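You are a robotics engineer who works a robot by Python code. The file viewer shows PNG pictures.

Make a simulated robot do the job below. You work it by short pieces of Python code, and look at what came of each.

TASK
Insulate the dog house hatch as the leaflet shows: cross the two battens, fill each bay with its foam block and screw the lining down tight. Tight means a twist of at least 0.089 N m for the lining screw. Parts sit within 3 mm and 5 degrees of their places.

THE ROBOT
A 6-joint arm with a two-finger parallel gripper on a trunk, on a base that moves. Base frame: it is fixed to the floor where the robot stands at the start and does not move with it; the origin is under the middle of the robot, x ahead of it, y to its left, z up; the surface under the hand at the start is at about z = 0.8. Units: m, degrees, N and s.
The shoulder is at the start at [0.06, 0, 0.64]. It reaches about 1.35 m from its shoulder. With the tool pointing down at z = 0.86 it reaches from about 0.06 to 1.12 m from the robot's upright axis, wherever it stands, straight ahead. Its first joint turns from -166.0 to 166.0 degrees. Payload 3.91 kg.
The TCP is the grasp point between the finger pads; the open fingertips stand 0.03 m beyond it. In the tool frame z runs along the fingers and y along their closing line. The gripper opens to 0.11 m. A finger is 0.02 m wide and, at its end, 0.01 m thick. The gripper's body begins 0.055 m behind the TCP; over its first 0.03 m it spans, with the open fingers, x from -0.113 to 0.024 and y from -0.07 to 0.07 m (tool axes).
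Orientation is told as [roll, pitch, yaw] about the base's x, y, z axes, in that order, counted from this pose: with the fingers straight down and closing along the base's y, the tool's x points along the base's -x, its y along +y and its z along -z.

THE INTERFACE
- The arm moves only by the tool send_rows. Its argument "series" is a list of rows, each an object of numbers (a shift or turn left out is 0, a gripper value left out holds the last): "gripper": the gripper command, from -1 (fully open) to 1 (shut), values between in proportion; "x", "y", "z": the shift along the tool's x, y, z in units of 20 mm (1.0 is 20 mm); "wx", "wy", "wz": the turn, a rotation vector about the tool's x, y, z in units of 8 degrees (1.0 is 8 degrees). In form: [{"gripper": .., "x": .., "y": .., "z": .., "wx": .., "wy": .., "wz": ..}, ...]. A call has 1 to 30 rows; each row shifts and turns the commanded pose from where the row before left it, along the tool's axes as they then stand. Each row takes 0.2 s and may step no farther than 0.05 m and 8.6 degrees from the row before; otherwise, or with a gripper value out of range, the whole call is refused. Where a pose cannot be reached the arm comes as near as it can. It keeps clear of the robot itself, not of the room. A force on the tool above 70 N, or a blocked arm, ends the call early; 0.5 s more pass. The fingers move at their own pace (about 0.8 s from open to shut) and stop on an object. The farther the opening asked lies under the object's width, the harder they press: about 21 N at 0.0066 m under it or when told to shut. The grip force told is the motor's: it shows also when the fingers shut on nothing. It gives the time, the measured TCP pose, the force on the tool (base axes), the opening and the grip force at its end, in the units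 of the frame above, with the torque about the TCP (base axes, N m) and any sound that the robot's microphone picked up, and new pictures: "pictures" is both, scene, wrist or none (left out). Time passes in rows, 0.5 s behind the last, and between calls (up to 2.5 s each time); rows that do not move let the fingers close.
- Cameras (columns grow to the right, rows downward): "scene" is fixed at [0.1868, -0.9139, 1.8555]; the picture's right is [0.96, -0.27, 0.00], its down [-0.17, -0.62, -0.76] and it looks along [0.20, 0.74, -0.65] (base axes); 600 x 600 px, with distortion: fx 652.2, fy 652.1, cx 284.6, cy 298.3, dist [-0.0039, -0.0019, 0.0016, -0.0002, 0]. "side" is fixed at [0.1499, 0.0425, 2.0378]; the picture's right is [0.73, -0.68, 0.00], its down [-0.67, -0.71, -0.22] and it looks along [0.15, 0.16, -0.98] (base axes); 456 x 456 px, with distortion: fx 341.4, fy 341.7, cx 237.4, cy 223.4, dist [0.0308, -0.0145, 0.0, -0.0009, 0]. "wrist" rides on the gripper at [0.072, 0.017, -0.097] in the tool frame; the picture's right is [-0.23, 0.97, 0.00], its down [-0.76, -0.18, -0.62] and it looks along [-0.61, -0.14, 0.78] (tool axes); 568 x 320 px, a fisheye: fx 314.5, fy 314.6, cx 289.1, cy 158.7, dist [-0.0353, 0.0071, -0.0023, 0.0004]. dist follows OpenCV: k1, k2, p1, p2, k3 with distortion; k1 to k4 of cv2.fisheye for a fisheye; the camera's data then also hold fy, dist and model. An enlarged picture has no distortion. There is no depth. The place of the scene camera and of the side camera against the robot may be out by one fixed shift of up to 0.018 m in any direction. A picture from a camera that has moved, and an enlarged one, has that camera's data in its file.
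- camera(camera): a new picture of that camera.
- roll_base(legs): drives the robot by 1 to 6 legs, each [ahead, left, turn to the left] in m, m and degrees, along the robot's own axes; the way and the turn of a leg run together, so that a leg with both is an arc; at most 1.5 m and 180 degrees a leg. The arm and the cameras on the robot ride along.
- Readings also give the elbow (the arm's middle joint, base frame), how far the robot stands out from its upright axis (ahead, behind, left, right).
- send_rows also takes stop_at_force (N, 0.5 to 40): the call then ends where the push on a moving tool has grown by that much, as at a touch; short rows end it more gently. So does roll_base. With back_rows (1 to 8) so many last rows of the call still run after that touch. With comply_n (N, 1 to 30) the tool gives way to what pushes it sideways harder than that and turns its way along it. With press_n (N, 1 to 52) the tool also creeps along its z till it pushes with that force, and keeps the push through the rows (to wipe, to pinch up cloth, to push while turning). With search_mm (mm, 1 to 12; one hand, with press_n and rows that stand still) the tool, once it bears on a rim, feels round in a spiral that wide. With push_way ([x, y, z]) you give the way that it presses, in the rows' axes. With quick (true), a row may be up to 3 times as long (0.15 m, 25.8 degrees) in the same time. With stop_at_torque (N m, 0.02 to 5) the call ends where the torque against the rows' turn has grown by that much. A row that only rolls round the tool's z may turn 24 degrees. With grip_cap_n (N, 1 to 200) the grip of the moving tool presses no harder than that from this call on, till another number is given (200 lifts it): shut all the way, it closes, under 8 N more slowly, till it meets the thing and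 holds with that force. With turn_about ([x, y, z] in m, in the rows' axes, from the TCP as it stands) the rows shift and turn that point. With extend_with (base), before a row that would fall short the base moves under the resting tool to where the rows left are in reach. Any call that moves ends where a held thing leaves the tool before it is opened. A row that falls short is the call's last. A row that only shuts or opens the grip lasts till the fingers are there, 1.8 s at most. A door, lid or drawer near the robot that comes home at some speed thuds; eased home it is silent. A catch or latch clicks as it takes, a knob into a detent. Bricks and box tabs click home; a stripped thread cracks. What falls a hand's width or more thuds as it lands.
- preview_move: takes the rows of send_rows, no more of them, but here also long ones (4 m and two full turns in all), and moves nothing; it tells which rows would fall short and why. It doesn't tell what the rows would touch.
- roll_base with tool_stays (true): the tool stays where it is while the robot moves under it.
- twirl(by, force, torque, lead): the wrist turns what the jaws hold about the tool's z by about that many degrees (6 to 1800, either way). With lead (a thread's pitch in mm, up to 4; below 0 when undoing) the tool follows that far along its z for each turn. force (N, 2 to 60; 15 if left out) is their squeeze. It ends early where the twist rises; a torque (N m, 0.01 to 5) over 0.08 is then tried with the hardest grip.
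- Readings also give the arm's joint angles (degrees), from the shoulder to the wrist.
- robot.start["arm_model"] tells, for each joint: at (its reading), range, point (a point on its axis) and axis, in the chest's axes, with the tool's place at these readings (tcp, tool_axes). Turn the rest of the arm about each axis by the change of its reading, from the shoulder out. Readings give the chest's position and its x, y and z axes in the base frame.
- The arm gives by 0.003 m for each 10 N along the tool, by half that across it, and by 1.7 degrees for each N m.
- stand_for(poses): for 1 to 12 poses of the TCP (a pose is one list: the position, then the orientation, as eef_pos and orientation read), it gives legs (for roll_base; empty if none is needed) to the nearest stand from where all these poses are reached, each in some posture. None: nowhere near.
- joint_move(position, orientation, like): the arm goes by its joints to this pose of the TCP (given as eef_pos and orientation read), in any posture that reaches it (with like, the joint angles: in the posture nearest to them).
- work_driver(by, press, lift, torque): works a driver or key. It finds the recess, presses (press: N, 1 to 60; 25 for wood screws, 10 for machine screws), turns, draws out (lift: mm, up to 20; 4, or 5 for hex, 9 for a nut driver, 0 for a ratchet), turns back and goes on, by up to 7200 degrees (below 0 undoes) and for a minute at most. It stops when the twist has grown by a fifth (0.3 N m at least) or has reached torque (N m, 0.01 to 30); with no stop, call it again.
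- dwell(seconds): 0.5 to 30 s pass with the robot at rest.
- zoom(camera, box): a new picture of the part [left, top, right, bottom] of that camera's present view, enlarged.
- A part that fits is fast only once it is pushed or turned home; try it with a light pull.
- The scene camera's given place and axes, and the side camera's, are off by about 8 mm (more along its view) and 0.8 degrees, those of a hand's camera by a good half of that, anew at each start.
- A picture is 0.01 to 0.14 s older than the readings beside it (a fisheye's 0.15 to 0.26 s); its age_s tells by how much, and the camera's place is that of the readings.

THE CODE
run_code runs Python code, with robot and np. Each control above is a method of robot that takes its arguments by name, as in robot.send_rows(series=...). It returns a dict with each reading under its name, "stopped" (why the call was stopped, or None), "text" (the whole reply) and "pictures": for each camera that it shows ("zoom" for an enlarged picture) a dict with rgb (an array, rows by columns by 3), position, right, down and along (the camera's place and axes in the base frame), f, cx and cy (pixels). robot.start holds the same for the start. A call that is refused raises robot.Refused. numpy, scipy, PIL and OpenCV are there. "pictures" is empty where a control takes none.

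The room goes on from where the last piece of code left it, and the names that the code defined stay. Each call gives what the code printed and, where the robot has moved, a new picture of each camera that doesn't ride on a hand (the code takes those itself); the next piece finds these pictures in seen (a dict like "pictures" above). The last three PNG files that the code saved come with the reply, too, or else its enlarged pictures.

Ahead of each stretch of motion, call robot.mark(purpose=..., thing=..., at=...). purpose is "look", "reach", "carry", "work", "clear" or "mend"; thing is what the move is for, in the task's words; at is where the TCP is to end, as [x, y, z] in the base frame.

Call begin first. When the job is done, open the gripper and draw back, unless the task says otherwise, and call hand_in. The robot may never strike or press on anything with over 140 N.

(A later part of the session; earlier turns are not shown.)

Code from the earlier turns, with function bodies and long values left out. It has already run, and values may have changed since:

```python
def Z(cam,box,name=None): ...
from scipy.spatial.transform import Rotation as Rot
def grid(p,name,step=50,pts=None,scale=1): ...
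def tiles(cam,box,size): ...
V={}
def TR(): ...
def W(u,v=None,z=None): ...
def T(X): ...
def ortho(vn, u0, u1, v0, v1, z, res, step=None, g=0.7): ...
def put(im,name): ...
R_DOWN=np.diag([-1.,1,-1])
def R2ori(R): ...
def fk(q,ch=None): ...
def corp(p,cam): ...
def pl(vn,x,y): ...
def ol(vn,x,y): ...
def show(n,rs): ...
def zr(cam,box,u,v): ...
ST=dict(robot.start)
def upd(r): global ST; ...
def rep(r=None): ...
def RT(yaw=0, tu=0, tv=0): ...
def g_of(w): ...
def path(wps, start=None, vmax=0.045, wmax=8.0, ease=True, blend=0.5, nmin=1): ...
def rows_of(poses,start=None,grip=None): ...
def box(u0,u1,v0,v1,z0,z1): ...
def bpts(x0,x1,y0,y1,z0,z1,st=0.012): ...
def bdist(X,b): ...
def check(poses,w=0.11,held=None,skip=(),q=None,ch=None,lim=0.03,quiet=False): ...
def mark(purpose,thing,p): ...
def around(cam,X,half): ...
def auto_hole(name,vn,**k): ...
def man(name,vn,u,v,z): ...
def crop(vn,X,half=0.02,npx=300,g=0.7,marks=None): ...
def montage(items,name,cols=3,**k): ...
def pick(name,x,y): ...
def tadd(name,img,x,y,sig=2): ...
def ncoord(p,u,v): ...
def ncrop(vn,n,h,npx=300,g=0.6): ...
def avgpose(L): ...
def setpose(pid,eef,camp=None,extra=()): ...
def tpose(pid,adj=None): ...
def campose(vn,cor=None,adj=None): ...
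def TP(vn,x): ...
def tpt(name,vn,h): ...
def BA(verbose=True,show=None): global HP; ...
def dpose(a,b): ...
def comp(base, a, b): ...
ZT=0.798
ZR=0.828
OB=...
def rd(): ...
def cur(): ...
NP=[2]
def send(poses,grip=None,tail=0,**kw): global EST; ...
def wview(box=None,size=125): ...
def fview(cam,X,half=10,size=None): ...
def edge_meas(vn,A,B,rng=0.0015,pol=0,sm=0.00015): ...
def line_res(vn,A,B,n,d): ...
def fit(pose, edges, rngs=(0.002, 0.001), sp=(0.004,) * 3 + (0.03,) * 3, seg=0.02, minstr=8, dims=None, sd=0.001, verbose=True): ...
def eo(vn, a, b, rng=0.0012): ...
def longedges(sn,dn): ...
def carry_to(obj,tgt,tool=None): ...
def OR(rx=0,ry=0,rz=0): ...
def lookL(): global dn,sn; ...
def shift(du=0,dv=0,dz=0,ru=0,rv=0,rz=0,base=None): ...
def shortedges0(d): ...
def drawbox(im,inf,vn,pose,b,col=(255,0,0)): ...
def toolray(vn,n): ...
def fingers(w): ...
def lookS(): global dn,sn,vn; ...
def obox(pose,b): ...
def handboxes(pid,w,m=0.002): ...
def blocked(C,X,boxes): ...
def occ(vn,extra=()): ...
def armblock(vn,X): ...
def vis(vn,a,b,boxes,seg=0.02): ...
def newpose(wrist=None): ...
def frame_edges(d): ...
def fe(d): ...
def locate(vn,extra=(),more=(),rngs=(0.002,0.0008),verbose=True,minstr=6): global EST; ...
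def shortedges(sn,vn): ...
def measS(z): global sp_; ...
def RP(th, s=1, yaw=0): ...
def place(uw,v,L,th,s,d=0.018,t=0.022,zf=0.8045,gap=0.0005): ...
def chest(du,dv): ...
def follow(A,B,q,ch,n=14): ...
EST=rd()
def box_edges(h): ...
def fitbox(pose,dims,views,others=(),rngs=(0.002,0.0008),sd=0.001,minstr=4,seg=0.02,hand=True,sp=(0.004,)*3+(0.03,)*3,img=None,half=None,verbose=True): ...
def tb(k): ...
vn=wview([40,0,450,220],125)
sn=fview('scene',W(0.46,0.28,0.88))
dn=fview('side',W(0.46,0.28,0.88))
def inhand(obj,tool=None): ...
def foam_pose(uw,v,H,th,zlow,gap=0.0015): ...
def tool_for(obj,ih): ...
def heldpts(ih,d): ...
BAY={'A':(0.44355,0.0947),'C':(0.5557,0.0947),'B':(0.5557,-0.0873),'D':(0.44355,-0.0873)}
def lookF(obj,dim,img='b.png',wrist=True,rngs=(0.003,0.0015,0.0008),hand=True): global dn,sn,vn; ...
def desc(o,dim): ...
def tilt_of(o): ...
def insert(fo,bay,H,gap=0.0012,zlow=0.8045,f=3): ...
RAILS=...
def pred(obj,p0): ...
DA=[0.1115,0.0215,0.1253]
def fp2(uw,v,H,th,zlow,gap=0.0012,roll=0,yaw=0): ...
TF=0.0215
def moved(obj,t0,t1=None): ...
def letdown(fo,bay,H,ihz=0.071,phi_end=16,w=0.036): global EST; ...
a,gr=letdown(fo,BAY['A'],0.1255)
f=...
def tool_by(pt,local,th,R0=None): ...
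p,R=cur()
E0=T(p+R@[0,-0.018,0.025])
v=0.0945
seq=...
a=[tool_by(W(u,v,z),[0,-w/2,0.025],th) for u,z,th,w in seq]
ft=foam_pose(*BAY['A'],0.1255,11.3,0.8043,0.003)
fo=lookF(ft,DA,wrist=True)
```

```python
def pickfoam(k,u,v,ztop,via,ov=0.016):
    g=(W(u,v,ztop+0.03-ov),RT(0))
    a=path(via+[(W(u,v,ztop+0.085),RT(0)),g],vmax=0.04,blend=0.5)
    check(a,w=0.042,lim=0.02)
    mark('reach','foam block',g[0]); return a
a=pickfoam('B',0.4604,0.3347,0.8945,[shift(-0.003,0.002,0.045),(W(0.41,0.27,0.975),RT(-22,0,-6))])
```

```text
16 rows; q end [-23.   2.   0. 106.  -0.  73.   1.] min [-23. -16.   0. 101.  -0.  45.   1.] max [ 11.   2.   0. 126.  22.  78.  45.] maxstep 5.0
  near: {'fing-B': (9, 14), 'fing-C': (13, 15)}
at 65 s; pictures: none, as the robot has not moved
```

```python
r=send(a,grip=[None]*3+[g_of(0.042)]*(len(a)-3))
r=upd(robot.send_rows(series=[{'gripper':1.0}],grip_cap_n=12)); rep(r)
vn=wview([40,0,450,220],125); grid(V[vn]['tiles'][-1],'a.png',scale=2)
locate(vn,[tb('B')],rngs=(0.003,0.0015,0.0008))
DB=[0.2013,0.0215,0.0855]
c=T(cur()[0]); IH=(np.array([c[0]-0.4604,0,c[2]-0.8517]),R_DOWN); print(IH[0])
OB.pop('B')
fh=fp2(BAY['B'][0],BAY['B'][1]+0.002,0.0855,42,0.8335,0.003,roll=1.5); hv=tool_for(fh,IH)
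a=path([shift(dz=0.075),(hv[0]+W(-0.005,0.06,0.05),RP(48,1,8)),hv],blend=[0.4,0.5]); check(a,w=0.023,held=heldpts(IH,DB),lim=0.025)
for p,R in a[:5]: print(np.round(T(p+R@[0,0,0.10])*1e3))
```

```text
t 69.8 stop None | uvz [460.6 337.2 909.6] ori(tab) [0.4  0.4  0.21] F(tab) [ 0.3 -0.3  0.9] Tq [ 0.01  0.05 -0.02] w 0.042 gf 0.2 q [-23.1, 1.7, 0.0, 105.5, 0.3, 73.2, 1.0]
   extra {"joints allow a turn about the tool's z of": [170.0, -170.0]}
t 71.3 stop None | uvz [460.5 337.2 909.7] ori(tab) [0.2  0.5  0.31] F(tab) [ 0.2 -0.8  0.4] Tq [-0.08 -0.   -0.06] w 0.0225 gf 12.2 q [-23.2, 1.7, 0.0, 105.5, 0.2, 73.3, 1.2]
   extra {'mean force': [0.06, -0.19, 0.06], "joints allow a turn about the tool's z of": [170.0, -170.0]}
locate 86 med 0.09 adj [-1.67 -1.36  0.34] [ 0.09 -0.11  0.13] sd [0.28 0.28 0.4 ] -> tcp [460.16 335.69 909.46] [0.31 0.34 0.31]
[-0.0002  0.      0.0578]
16 rows; q end [ 20.   5.   0. 109.  52.  40.  15.] min [-23.  -2.   0. 100.   0.  40.   1.] max [ 20.   5.   0. 109.  52.  79.  22.] maxstep 6.0
  near: {'fing-C': (23, 0), 'held-rack': (-18, 0), 'held-frame': (3, 15), 'held-jig': (20, 15)}
[460. 336. 831.]
[460. 333. 875.]
[466. 307. 882.]
[472. 280. 881.]
[478. 252. 880.]
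at 71 s; pictures: scene, side, a.png
```

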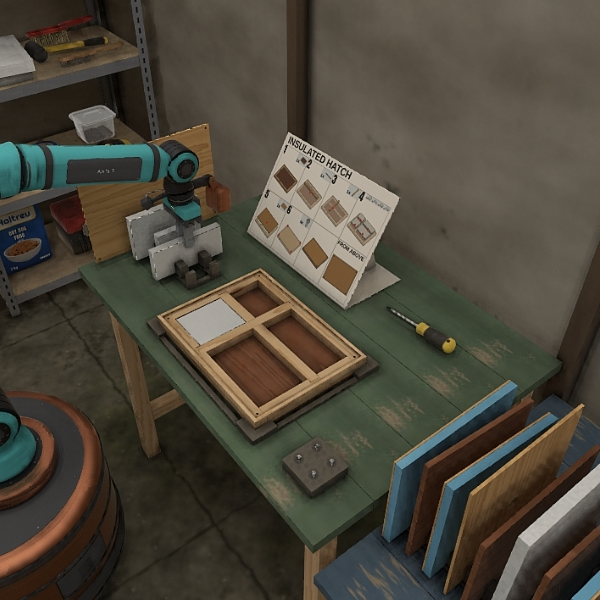

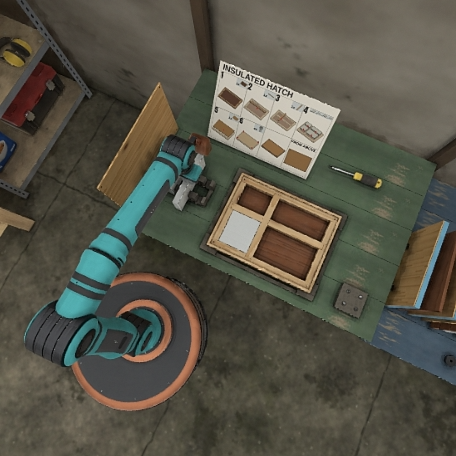

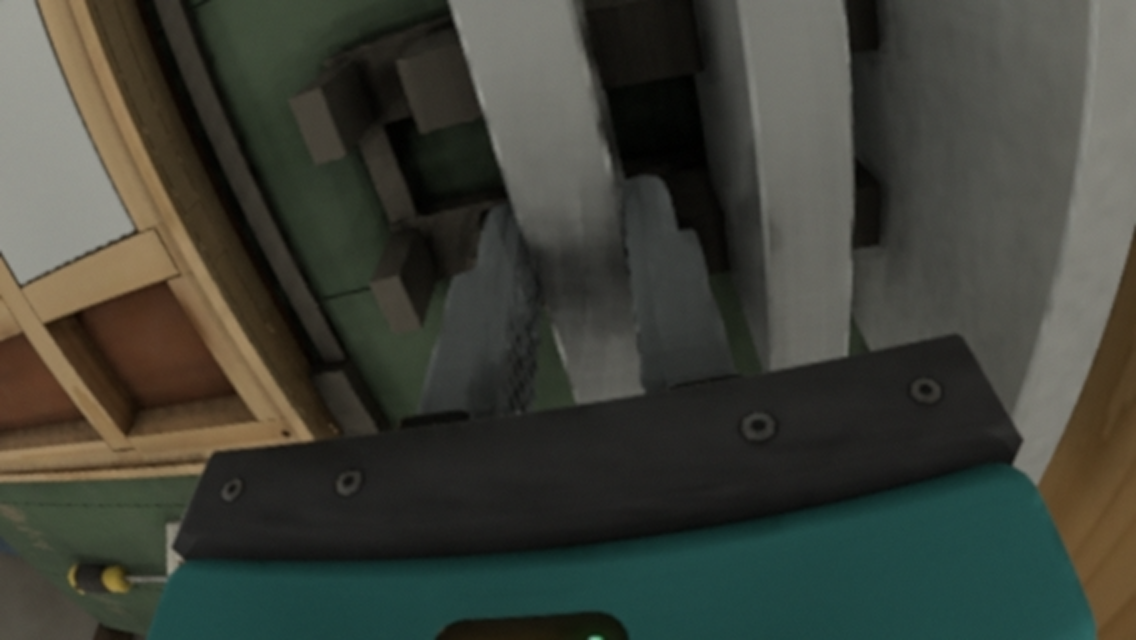

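```python
def ih_from_rack(uc,zc):
    p,R=cur(); d=R.T@(W(uc,T(p)[1],zc)-p); o=R2ori(TR().T@R)
    return np.array([d[0],0,d[2]-0.001]),R_DOWN@Rot.from_euler('y',-o[1],degrees=True).as_matrix()
IH=ih_from_rack(0.4604,0.8517); print(IH[0])
hv=tool_for(fh,IH)
a=path([shift(dz=0.09),(hv[0]+W(-0.005,0.06,0.05),RP(48,1,8)),hv],blend=[0.35,0.5]); check(a,w=0.023,held=heldpts(IH,DB),lim=0.02)
mark('carry','foam block',tool_for(fp2(*BAY['B'],0.0855,42,0.805),IH)[0])
r=send(a)
fo=lookF(moved(fh,hv),DB,wrist=False)
print(inhand(fo)[0]*1e3)
```

```text
[-0.0006  0.      0.0568]
16 rows; q end [ 20.   5.   0. 109.  53.  40.  14.] min [-23.  -2.   0.  99.   0.  40.   1.] max [ 20.   5.   0. 109.  53.  80.  22.] maxstep 6.0
  near: {'held-rack': (-17, 0), 'held-frame': (3, 15), 'held-jig': (20, 15)}
t 75.2 stop None | uvz [471.3 -86.8 907.4] ori(tab) [ 47.9    1.7  -89.89] F(tab) [0.3 0.7 0.2] Tq [ 0.    0.   -0.04] w 0.0225 gf 12.7 q [20.2, 4.8, 0.0, 109.3, 52.5, 40.2, 14.7]
   extra {"joints allow a turn about the tool's z of": [150.0, -180.0]}
box 45 / 45 med 0.03 pos [510.58 -85.82 868.85] rot [ 46.95   1.6  -90.28] dims [201.3  22.7  84.1] sd [0.12 0.18 0.31] [0.2  0.19 0.09]
   far bottom [array([535. ,  15.7, 834.6]), array([ 534. , -185.5,  829. ])]
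   far top [array([549.6,  15.2, 850.3]), array([ 548.7, -186. ,  844.7])]
   near bottom [array([472.5,  14.4, 893. ]), array([ 471.5, -186.8,  887.4])]
   near top [array([487.2,  13.9, 908.7]), array([ 486.2, -187.3,  903.1])]
[-0.2153 -2.2897 54.9816]
at 75 s; pictures: scene, side, b.png
```

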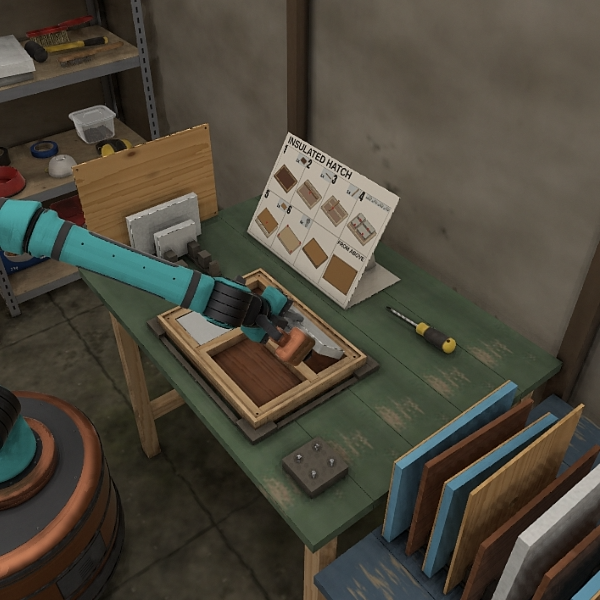

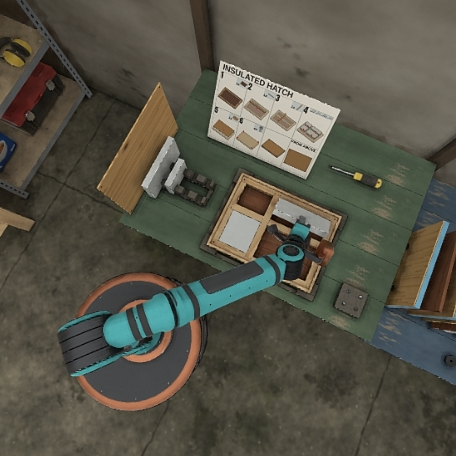

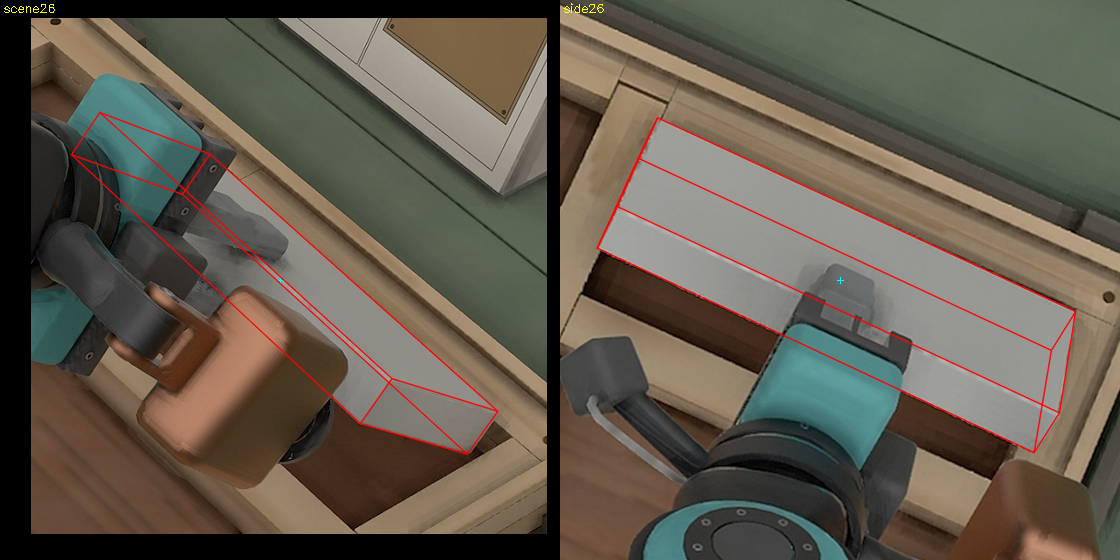

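```python
TF=0.0215
def seat(fo,bay,H,roll,dvs=-0.001):
    th=tilt_of(fo); c=T(fo[0]+fo[1]@[0,-TF/2,-H/2]); v=bay[1]
    seq=[((c[1]+v)/2,0.8295,roll),(v+dvs,0.8285,roll),(v+dvs,0.828,roll),(v+dvs,0.826,roll*0.7),(v+dvs*0.7,0.8225,roll*0.3),(v+dvs*0.3,0.818,0),(v,0.813,0),(v,0.8085,0),(v,0.806,0)]
    return [carry_to(fo,fp2(bay[0],vv,H,th,z,0.002,ro)) for vv,z,ro in seq]
a=seat(fo,BAY['B'],0.0845,1.8)
t0=cur(); r=send(a,stop_at_force=5)
fo=lookF(moved(fo,t0),DB,wrist=False); print(inhand(fo)[0]*1e3)
```

```text
t 78.0 stop None | uvz [475.9 -88.2 880.3] ori(tab) [ 47.7    0.3  -89.49] F(tab) [-0.3 -0.1  0. ] Tq [-0.01  0.02  0.01] w 0.0225 gf 12.6 q [19.7, 5.9, 0.0, 110.9, 54.6, 37.5, 10.7]
   extra {"joints allow a turn about the tool's z of": [160.0, -180.0]}
box 35 / 39 med 0.05 pos [513.02 -86.99 847.06] rot [ 44.98   2.33 -89.1 ] dims [201.3  22.1  85.5] sd [0.16 0.21 0.46] [0.24 0.13 0.11]
   far bottom [array([534. ,  15.5, 813.3]), array([ 537.2, -185.7,  805.2])]
   far top [array([549.2,  15.1, 828.5]), array([ 552.4, -186. ,  820.4])]
   near bottom [array([473.6,  12.1, 873.8]), array([ 476.8, -189.1,  865.6])]
   near top [array([488.8,  11.7, 889. ]), array([ 492. , -189.4,  880.8])]
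[ 0.7218  0.379  49.8095]
at 78 s; pictures: scene, side, b.png
```

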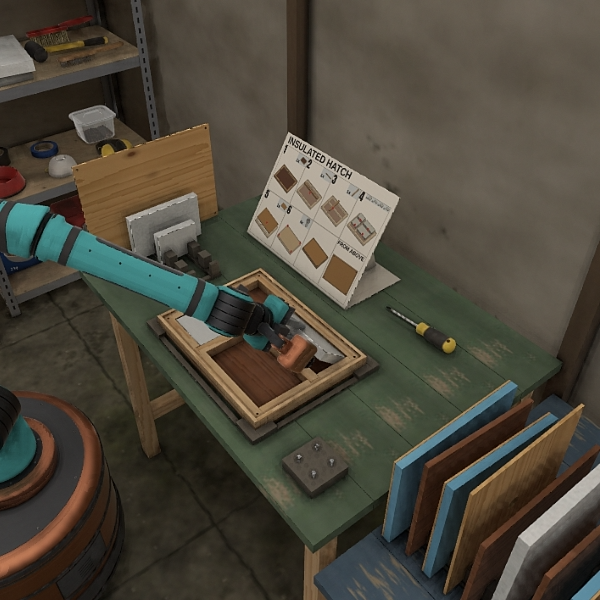

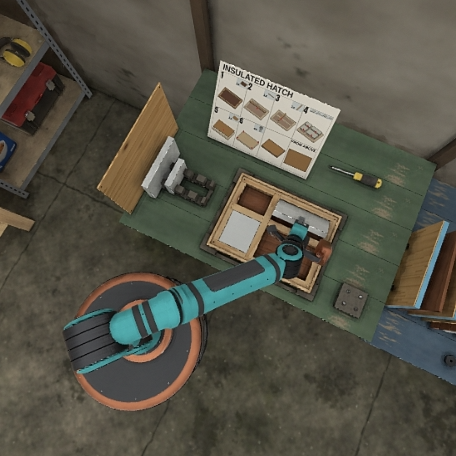

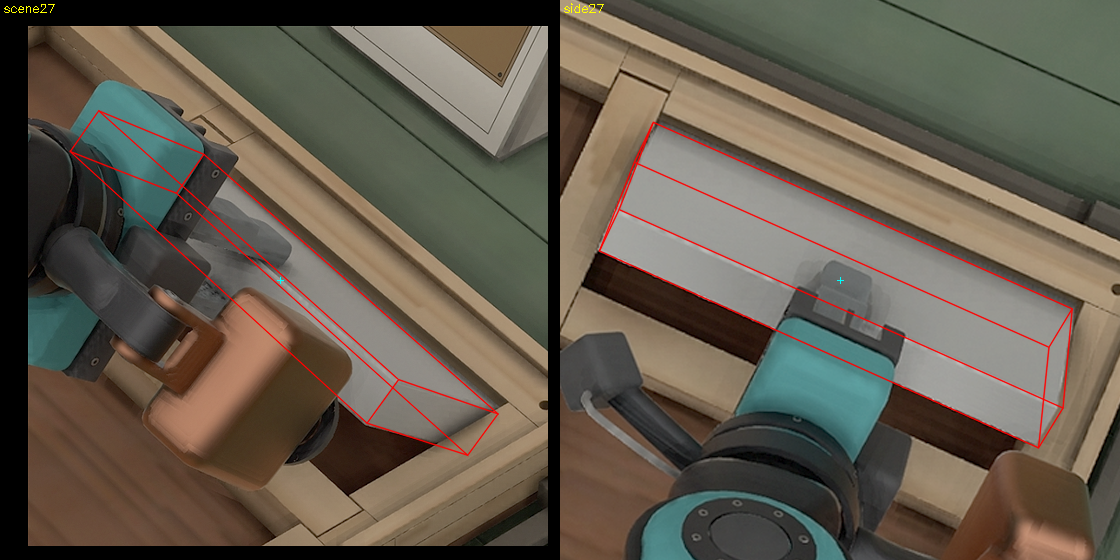

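```python
pid=str(NP[0])
p=robot.camera(camera='wrist')['pictures']['wrist']; vn='w'+pid
V[vn]=dict(cam='wrist',tiles=tiles('wrist',[0,0,400,240],125)+[p],pid=pid,w=ST['gripper_width'])
grid(p,'a.png',scale=2)
put(np.hstack([ortho(dn,0.46,0.59,v-0.05,v+0.05,ZR,0.0002,0.01) for v in (0.02,-0.185)]),'b.png')
montage([(sn,W(0.54,0.015,0.828)),(sn,W(0.53,-0.185,0.828))],'c.png',cols=2,half=0.05,npx=550)
```

```text
at 78 s; pictures: a.png, b.png, c.png
```

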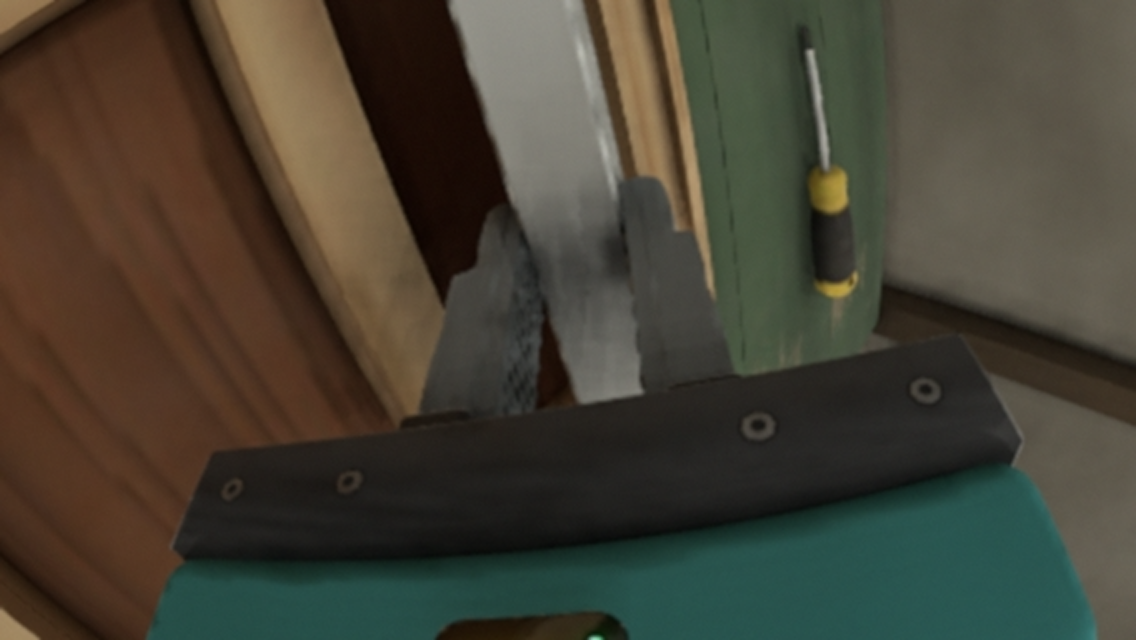

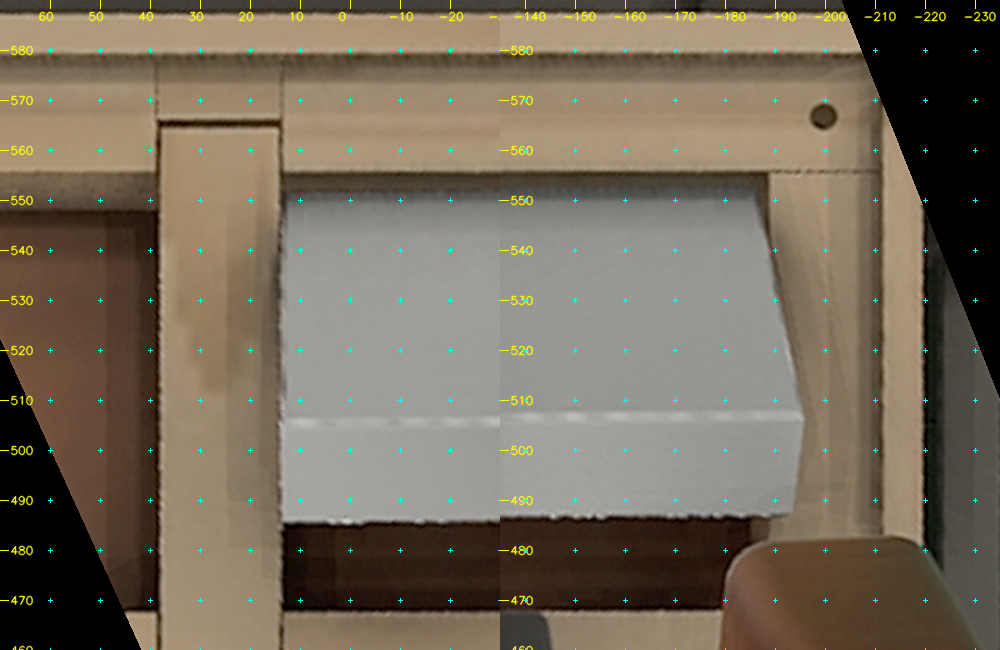

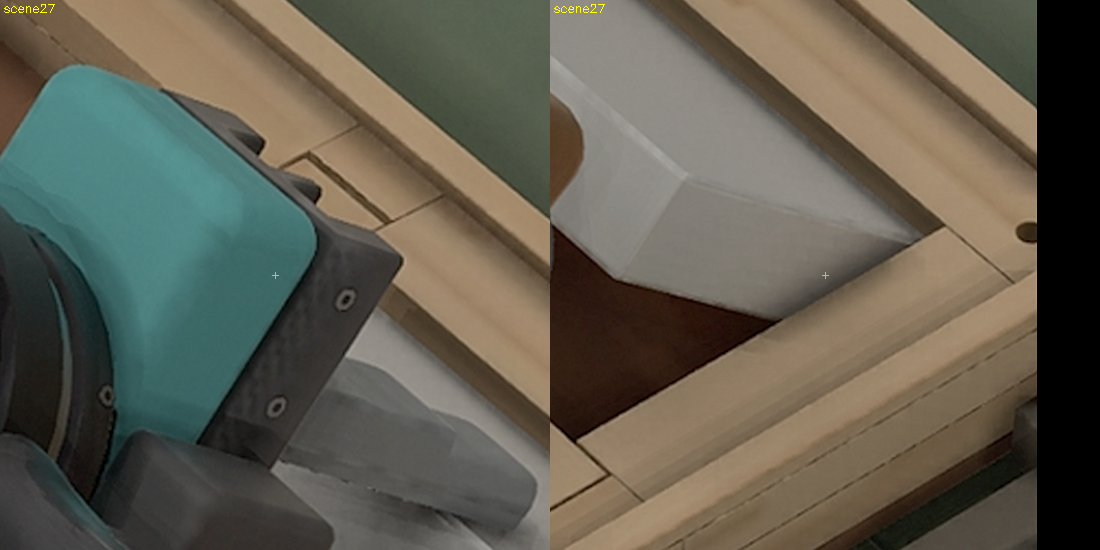

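```python
f=fitbox(fp2(*BAY['B'],0.0845,43,0.8045,0.002),[0.2013,0.022,0.0848],[sn,dn],RAILS,rngs=(0.0015,0.0008),sd=0.0003,sp=(0.003,)*3+(0.004,0.02,0.01),img='b.png'); fo=f[0]; desc(fo,f[1]); print(inhand(fo)[0]*1e3)
def letdown(fo,bay,H,ihz,zE=0.8395,w=0.05,back=0.0085,gap=0.0004):
    global EST
    Rt=cur()[1]; p=fo[0]-Rt@np.array([0,0,ihz]); EST=((p+cur()[0])/2,Rt)
    th0=tilt_of(fo); tt=np.degrees(np.arcsin(-Rt[2,2])); z0=ihz-H/2
    def E(phi,gap): a=np.radians(phi); return W(bay[0]-gap-TF*np.sin(a)-H*np.cos(a),bay[1],0.8043+H*np.sin(a))
    pe=np.degrees(np.arcsin((zE-0.8043)/H)); a=[]; gr=[]
    a.append((EST[0]+Rt[:,1]*0.003,Rt)); gr.append(g_of(0.03))
    a.append((EST[0]+Rt[:,1]*0.008,Rt)); gr.append(g_of(0.04))
    for t,s,zz,ww,gp in ((0.15,0.3,0,0.048,0.0015),(0.38,0.6,0.1,w,0.0012),(0.62,0.85,0.4,w,0.001),(0.85,1,0.8,w,0.0007),(1,1,1,w,gap),(1,1,1,w,gap)):
        a.append(tool_by(E(th0+(pe-th0)*t,gp),[0,-ww/2,z0+(0.025-z0)*zz],tt+(60-tt)*s)); gr.append(g_of(ww))
    a.append((a[-1][0]+W(-back,0,0.0005),a[-1][1])); gr.append(g_of(w))
    print('E end',T(E(pe,gap))*1e3)
    return a,gr
a,gr=letdown(fo,BAY['B'],0.0855,0.055)
check(a,w=0.05,lim=0.01,skip=['frame'])
for (p,R),g_ in zip(a,gr): w_=(1-g_)*0.055; print(np.round(T(p+R@[0,-w_/2,0.03])*1e3,1),np.round(T(p+R@[0,-w_/2-0.0085,0.03])*1e3,1))
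```

```text
box 33 / 40 med 0.15 pos [515.53 -86.93 840.85] rot [ 46.67   0.15 -89.91] dims [201.3  22.4  84.9] sd [0.27 0.18 0.64] [0.24 0.16 0.08]
   far bottom [array([538.6,  13.9, 803.8]), array([ 538.9, -187.4,  803.3])]
   far top [array([553.9,  13.8, 820.1]), array([ 554.2, -187.5,  819.6])]
   near bottom [array([476.8,  13.6, 862.1]), array([ 477.1, -187.7,  861.6])]
   near top [array([492.2,  13.6, 878.4]), array([ 492.5, -187.7,  877.9])]
[ 0.7263 -2.5239 55.8529]
E end [468.5306 -87.3    839.5   ]
9 rows; q end [ 17.   8.   0. 105.  25.  46.  37.] min [ 16.   6.   0. 104.  25.  37.  11.] max [ 20.   8.   0. 111.  54.  46.  38.] maxstep 10.0
  near: {}
[489.5 -87.6 850. ] [483.8 -87.6 843.7]
[489.5 -87.6 850. ] [483.8 -87.6 843.7]
[487.2 -87.3 846.7] [480.9 -87.3 841. ]
[482.7 -87.3 841.5] [475.9 -87.3 836.4]
[477.4 -87.3 838.4] [470.3 -87.3 833.8]
[472.9 -87.3 836.8] [465.5 -87.3 832.5]
[471.  -87.3 835.2] [463.7 -87.3 830.9]
[471.  -87.3 835.2] [463.7 -87.3 830.9]
[462.5 -87.3 835.7] [455.2 -87.3 831.4]
at 78 s; pictures: b.png
```

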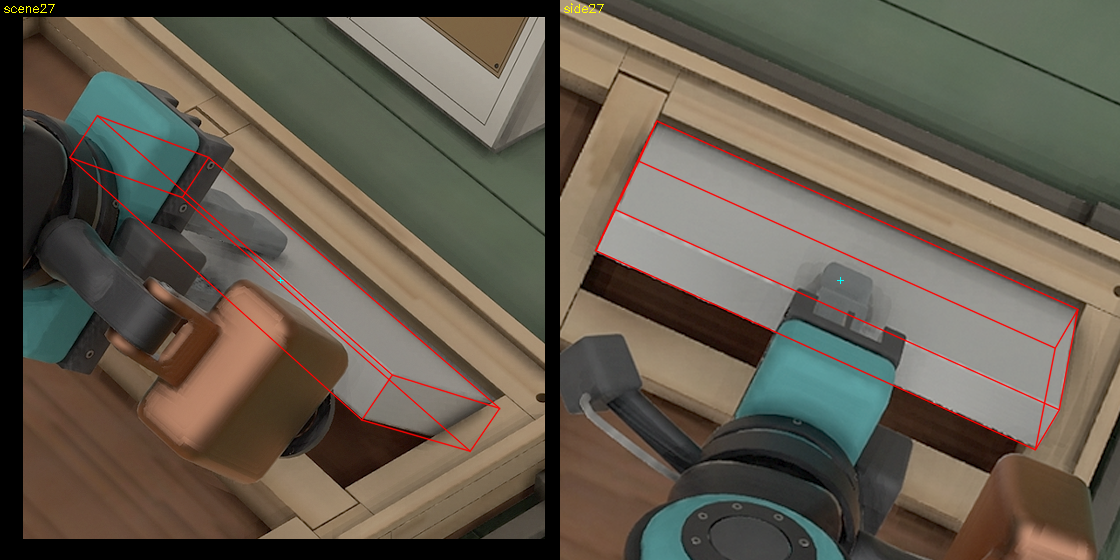

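```python
mark('work','foam block',a[-1][0])
r=send(a,grip=gr)
def after(bay,c):
    global vn,sn,dn
    vn=wview([0,0,400,240],125); locate(vn,rngs=(0.003,0.0015,0.0008))
    X=[W(c[0]+x*0.065,c[1]+y*c[2],0.83) for x in (1,-1) for y in (1,-1)]
    sn=fview('scene',X,4); dn=fview('side',X,4)
    grid(V[vn]['tiles'][-1],'a.png',scale=2)
    montage([(sn,W(c[0],c[1],0.828)),(dn,W(c[0],c[1],0.828))],'b.png',cols=2,half=c[2]+0.02,npx=600)
after(BAY['B'],(0.5117,-0.0873,0.105))
```

```text
t 80.5 stop None | uvz [471.  -85.8 874.7] ori(tab) [ 30.2   -0.4  -89.99] F(tab) [-0.3 -0.1 -0.3] Tq [0.   0.01 0.01] w 0.0504 gf 0.2 q [17.0, 7.5, 0.0, 105.1, 25.6, 45.7, 36.6]
   extra {"joints allow a turn about the tool's z of": [130.0, -210.0]}
locate 26 med 0.13 adj [0.84 0.41 0.49] [0.14 0.43 0.  ] sd [0.19 0.16 0.11] -> tcp [470.9  -86.1  876.12] [ 29.79  -0.18 -90.08]
at 80 s; pictures: scene, side, a.png, b.png
```

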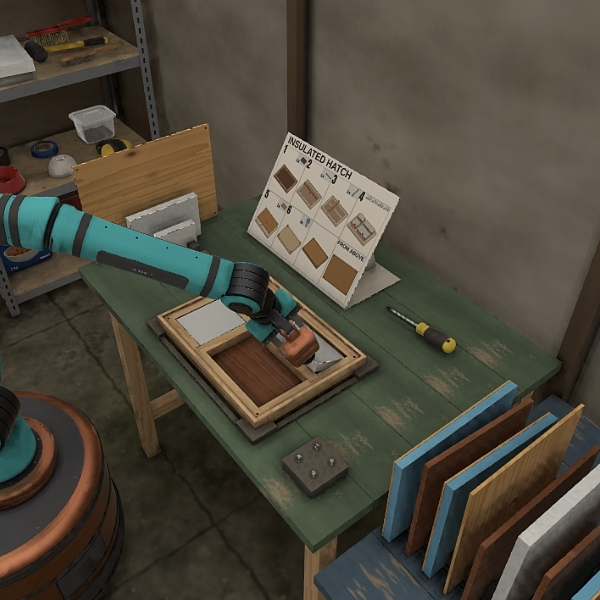

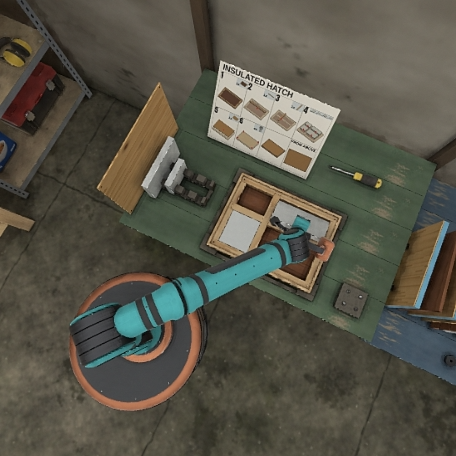

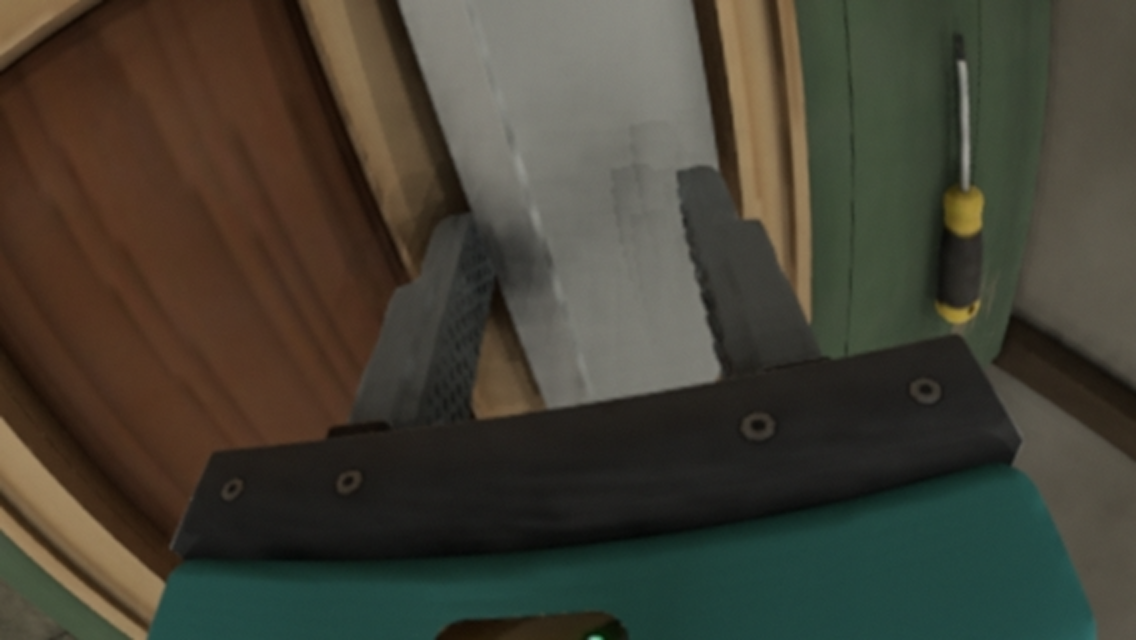

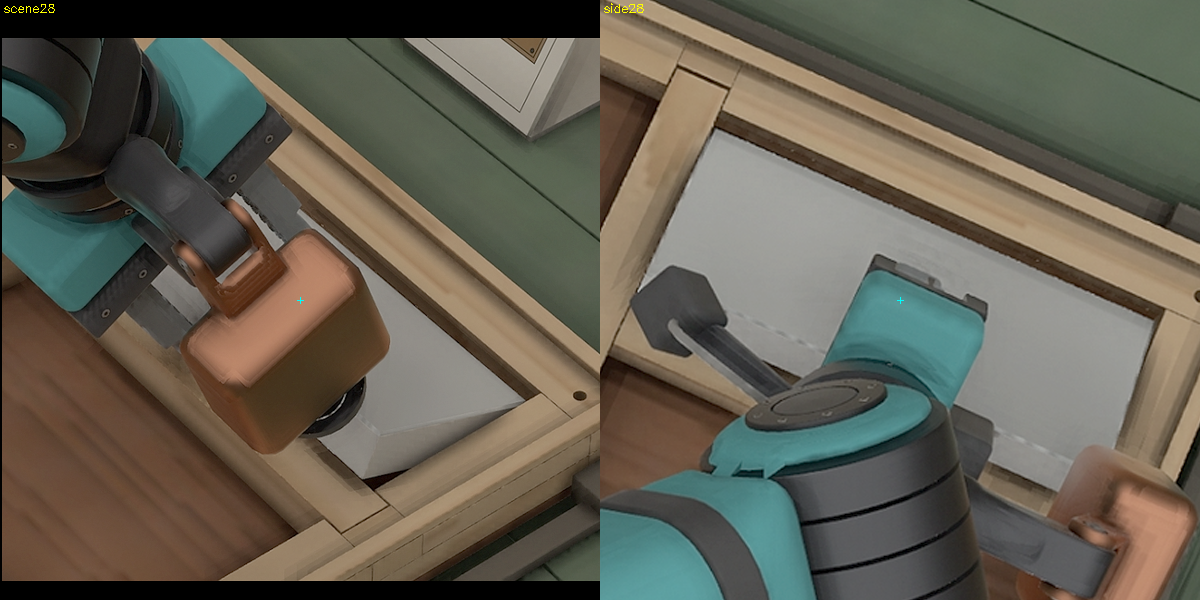

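```python
f=fitbox(fp2(*BAY['B'],0.0855,23,0.8043,0.007),[0.2013,0.022,0.0855],[sn,dn,vn],RAILS,rngs=(0.003,0.0015,0.0008),sd=0.0002,sp=(0.003,)*3+(0.004,0.03,0.01),img='b.png'); fo=f[0]; desc(fo,f[1])
p,R=cur(); print('tip',T(p+R@[0,-0.025,0.03])*1e3, 'edge in tool',R.T@(fo[0]+fo[1]@[0,-0.011,0.0428]-p)*1e3)
Z('wrist',[200,70,300,170],'a.png')
```

```text
box 30 / 43 med 0.07 pos [506.1  -88.26 832.21] rot [ 66.87   0.07 -89.58] dims [201.3  20.4  84.4] sd [0.2  0.22 0.8 ] [0.25 0.45 0.1 ]
   far bottom [array([540.2,  12.7, 806.4]), array([ 541.6, -188.6,  806.1])]
   far top [array([548.2,  12.7, 825.1]), array([ 549.7, -188.6,  824.9])]
   near bottom [array([462.5,  12.1, 839.5]), array([ 464. , -189.2,  839.3])]
   near top [array([470.6,  12.1, 858.3]), array([ 472. , -189.2,  858.1])]
tip [464.1139 -86.2138 837.6651] edge in tool [ -2.3826 -25.8528  28.0964]
at 80 s; pictures: b.png, a.png
```

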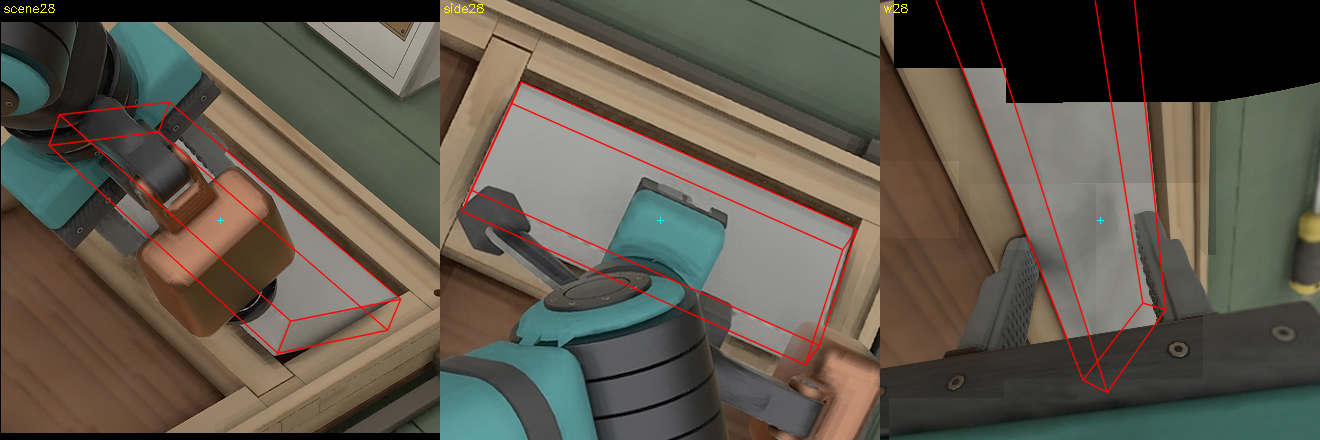

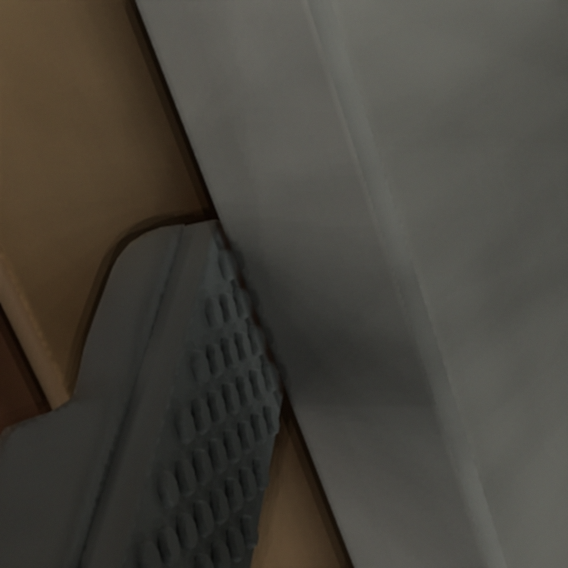

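```python
w=0.05
seq=[(0.4635,0.8372,66),(0.4630,0.8368,72),(0.4630,0.8362,76),(0.4660,0.8358,76),(0.4690,0.8358,76),(0.4708,0.8358,76)]
a=[tool_by(W(u,-0.0873,z),[0,-w/2,0.03],th) for u,z,th in seq]
check(a,w=0.05,lim=0.01)
mark('work','foam block',a[-1][0])
r=send(a,stop_at_force=5)
after(BAY['B'],(0.5117,-0.0873,0.105))
p,R=cur(); print('tip',T(p+R@[0,-0.025,0.03])*1e3)
```

```text
6 rows; q end [13. 13.  0. 97.  9. 59. 51.] min [13.  9.  0. 97.  9. 51. 43.] max [ 16.  13.   0. 102.  18.  59.  51.] maxstep 6.0
  near: {'fing-frame': (6, 0)}
t 82.1 stop None | uvz [486.1 -87.3 871.2] ori(tab) [ 14.1    0.1  -89.99] F(tab) [-0.7  0.3  0.3] Tq [ 0.02  0.03 -0.04] w 0.0507 gf 0.6 q [13.6, 12.3, 0.0, 97.1, 9.3, 59.3, 50.6]
   extra {"joints allow a turn about the tool's z of": [120.0, -220.0]}
locate 40 med 0.08 adj [-1.05  0.06  0.94] [-0.06  0.13  0.04] sd [0.21 0.2  0.13] -> tcp [485.48 -87.34 871.88] [ 13.96   0.03 -90.02]
tip [468.4518 -87.3139 836.7308]
at 82 s; pictures: scene, side, a.png, b.png
```

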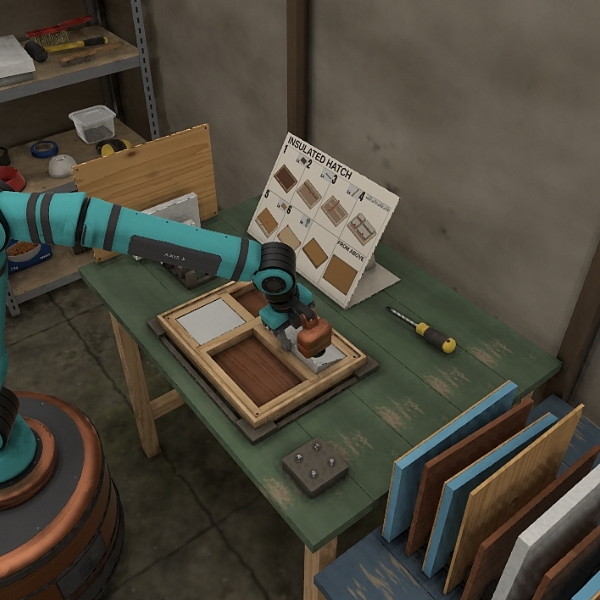

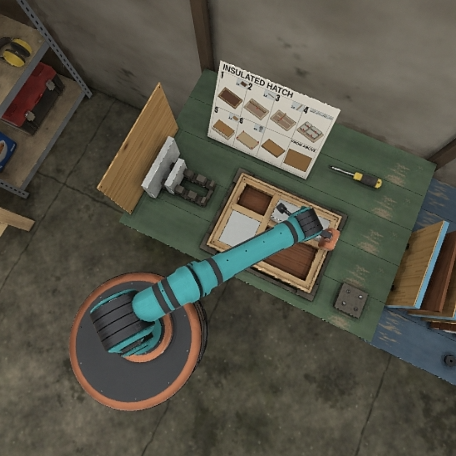

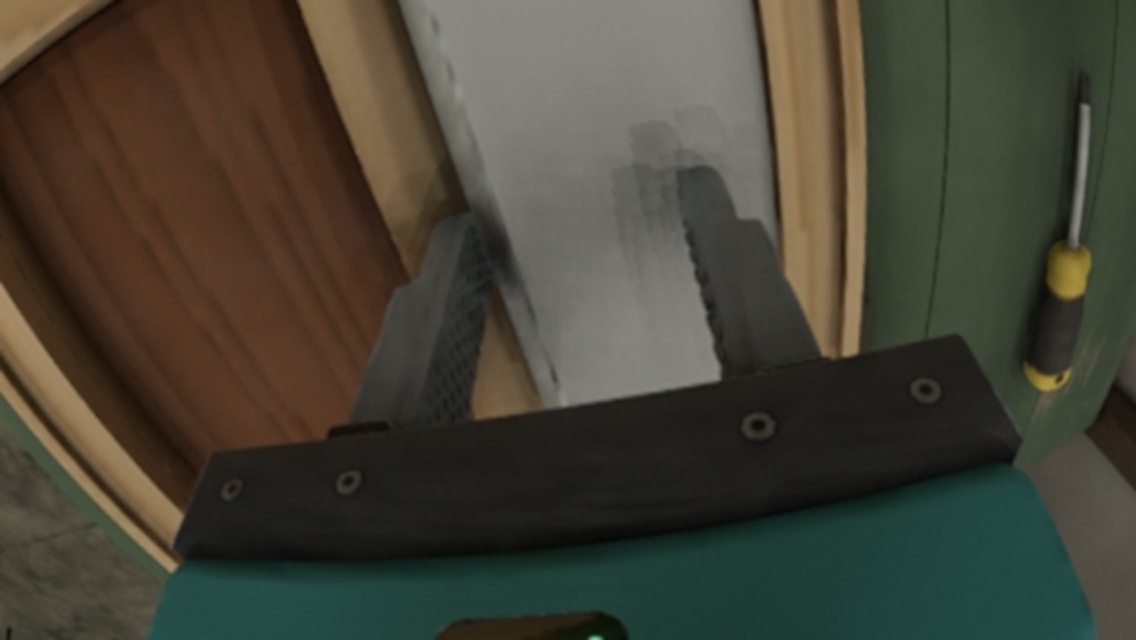

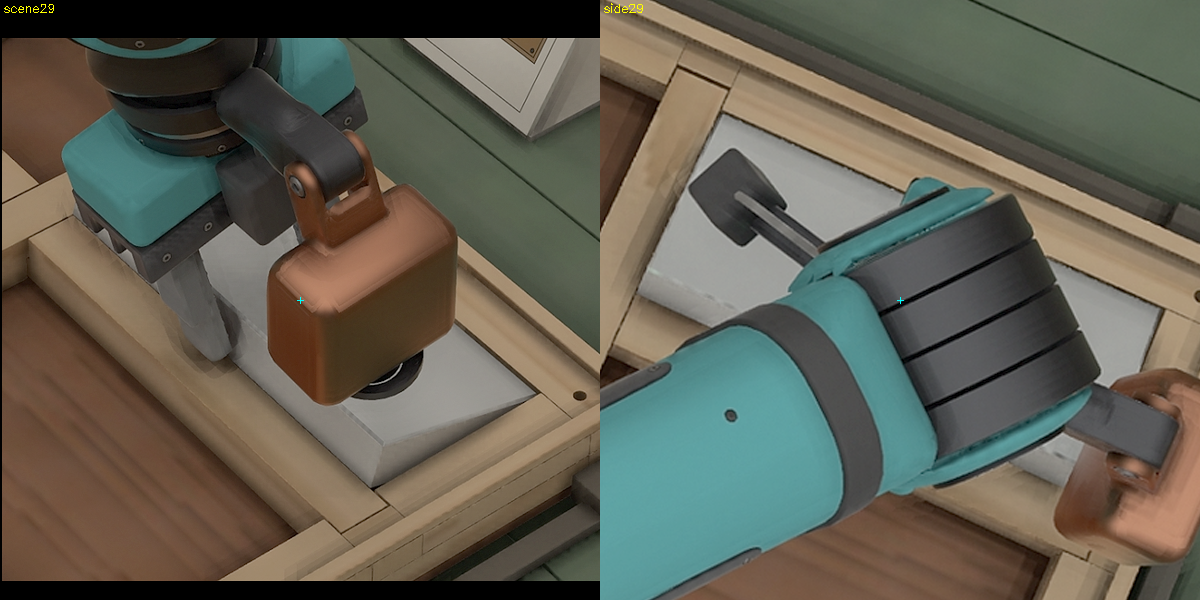

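```python
f=fitbox(fp2(*BAY['B'],0.0855,16.3,0.8043,0.0005),[0.2013,0.022,0.0855],[sn,dn,vn],RAILS,rngs=(0.0015,0.0008),sd=0.0004,sp=(0.003,)*3+(0.004,0.03,0.01),img='b.png'); fo=f[0]; desc(fo,f[1])
put(np.hstack([ortho(k,0.43,0.57,v-0.04,v+0.04,ZR,0.0002,0.01) for k,v in ((dn,0.0),(dn,-0.17),(sn,-0.17))]),'c.png')
```

```text
box 26 / 42 med 0.07 pos [511.36 -87.55 826.75] rot [ 73.48  -0.07 -89.85] dims [201.3  21.7  85.5] sd [0.17 0.47 0.37] [0.19 0.29 0.12]
   far bottom [array([549. ,  13.2, 804. ]), array([ 549.5, -188.1,  804.3])]
   far top [array([555.2,  13.2, 824.9]), array([ 555.7, -188.1,  825.1])]
   near bottom [array([467. ,  13. , 828.4]), array([ 467.5, -188.3,  828.6])]
   near top [array([473.2,  13. , 849.2]), array([ 473.7, -188.3,  849.5])]
at 82 s; pictures: b.png, c.png
```

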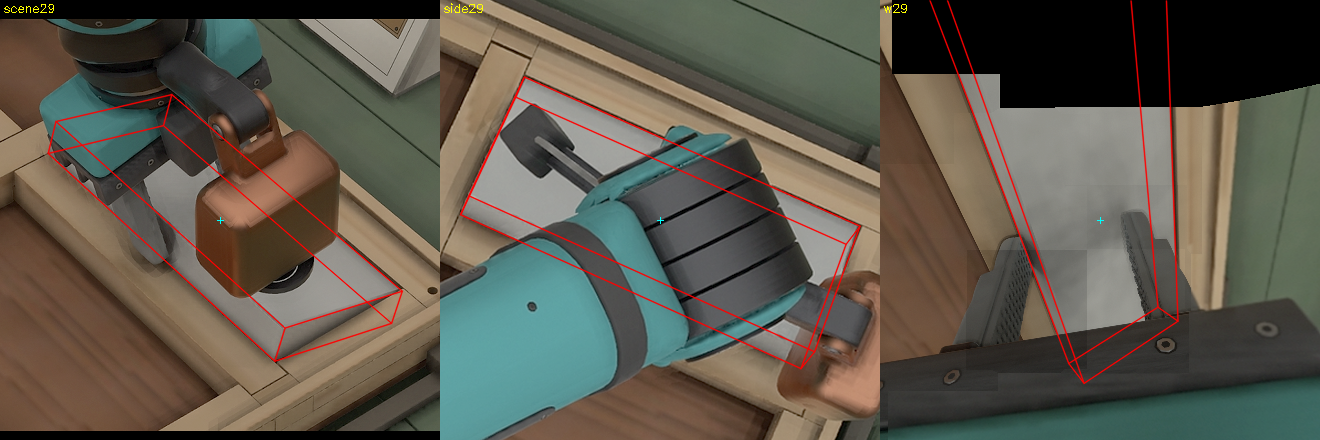

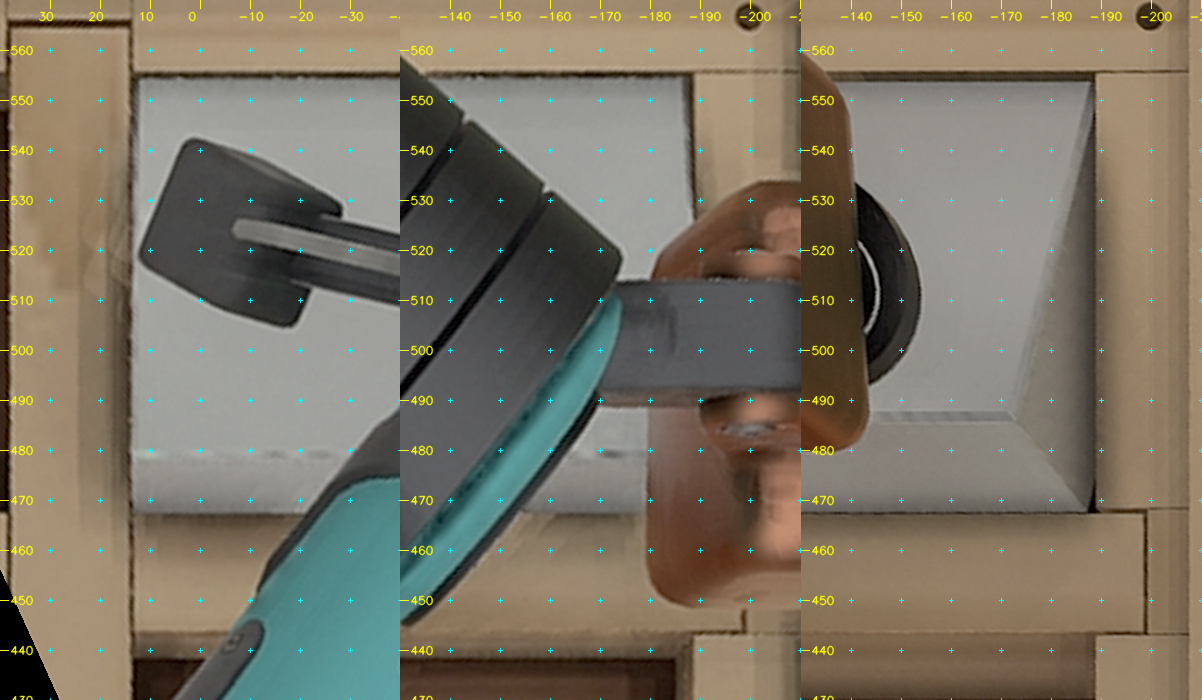

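```python
def pressdown(u0,v,zt=0.8285,f=12):
    seq=[(u0-0.002,0.845,76),(u0-0.001,0.855,77),(u0+0.012,0.857,78),(u0+0.018,0.853,78),(u0+0.018,0.848,78),(u0+0.0175,0.843,78),(u0+0.0165,0.838,78),(u0+0.0155,0.833,78),(u0+0.015,zt+0.0015,78)]
    a=[tool_by(W(u,v,z),[0,-0.025,0.03],th) for u,z,th in seq]
    mark('work','foam block',a[-1][0])
    return send(a,stop_at_force=f)
r=pressdown(0.4675,-0.0873)
after(BAY['B'],(0.5117,-0.0873,0.105))
p,R=cur(); print('tip',T(p+R@[0,-0.025,0.03])*1e3)
```

```text
t 85.1 stop None | uvz [502.8 -87.9 865.4] ori(tab) [ 12.4   -0.1  -89.99] F(tab) [ 0.9 -0.1  4.8] Tq [-0.02  0.08 -0.01] w 0.0497 gf 0.0 q [12.6, 14.0, 0.0, 95.2, 7.7, 60.6, 52.3]
   extra {"joints allow a turn about the tool's z of": [120.0, -220.0]}
locate 35 med 0.07 adj [-0.8   0.21  1.53] [-0.02 -0.03  0.02] sd [0.1  0.17 0.15] -> tcp [501.57 -87.67 866.5 ] [ 12.49  -0.11 -90.04]
tip [483.6492 -87.7217 831.7988]
at 85 s; pictures: scene, side, a.png, b.png
```

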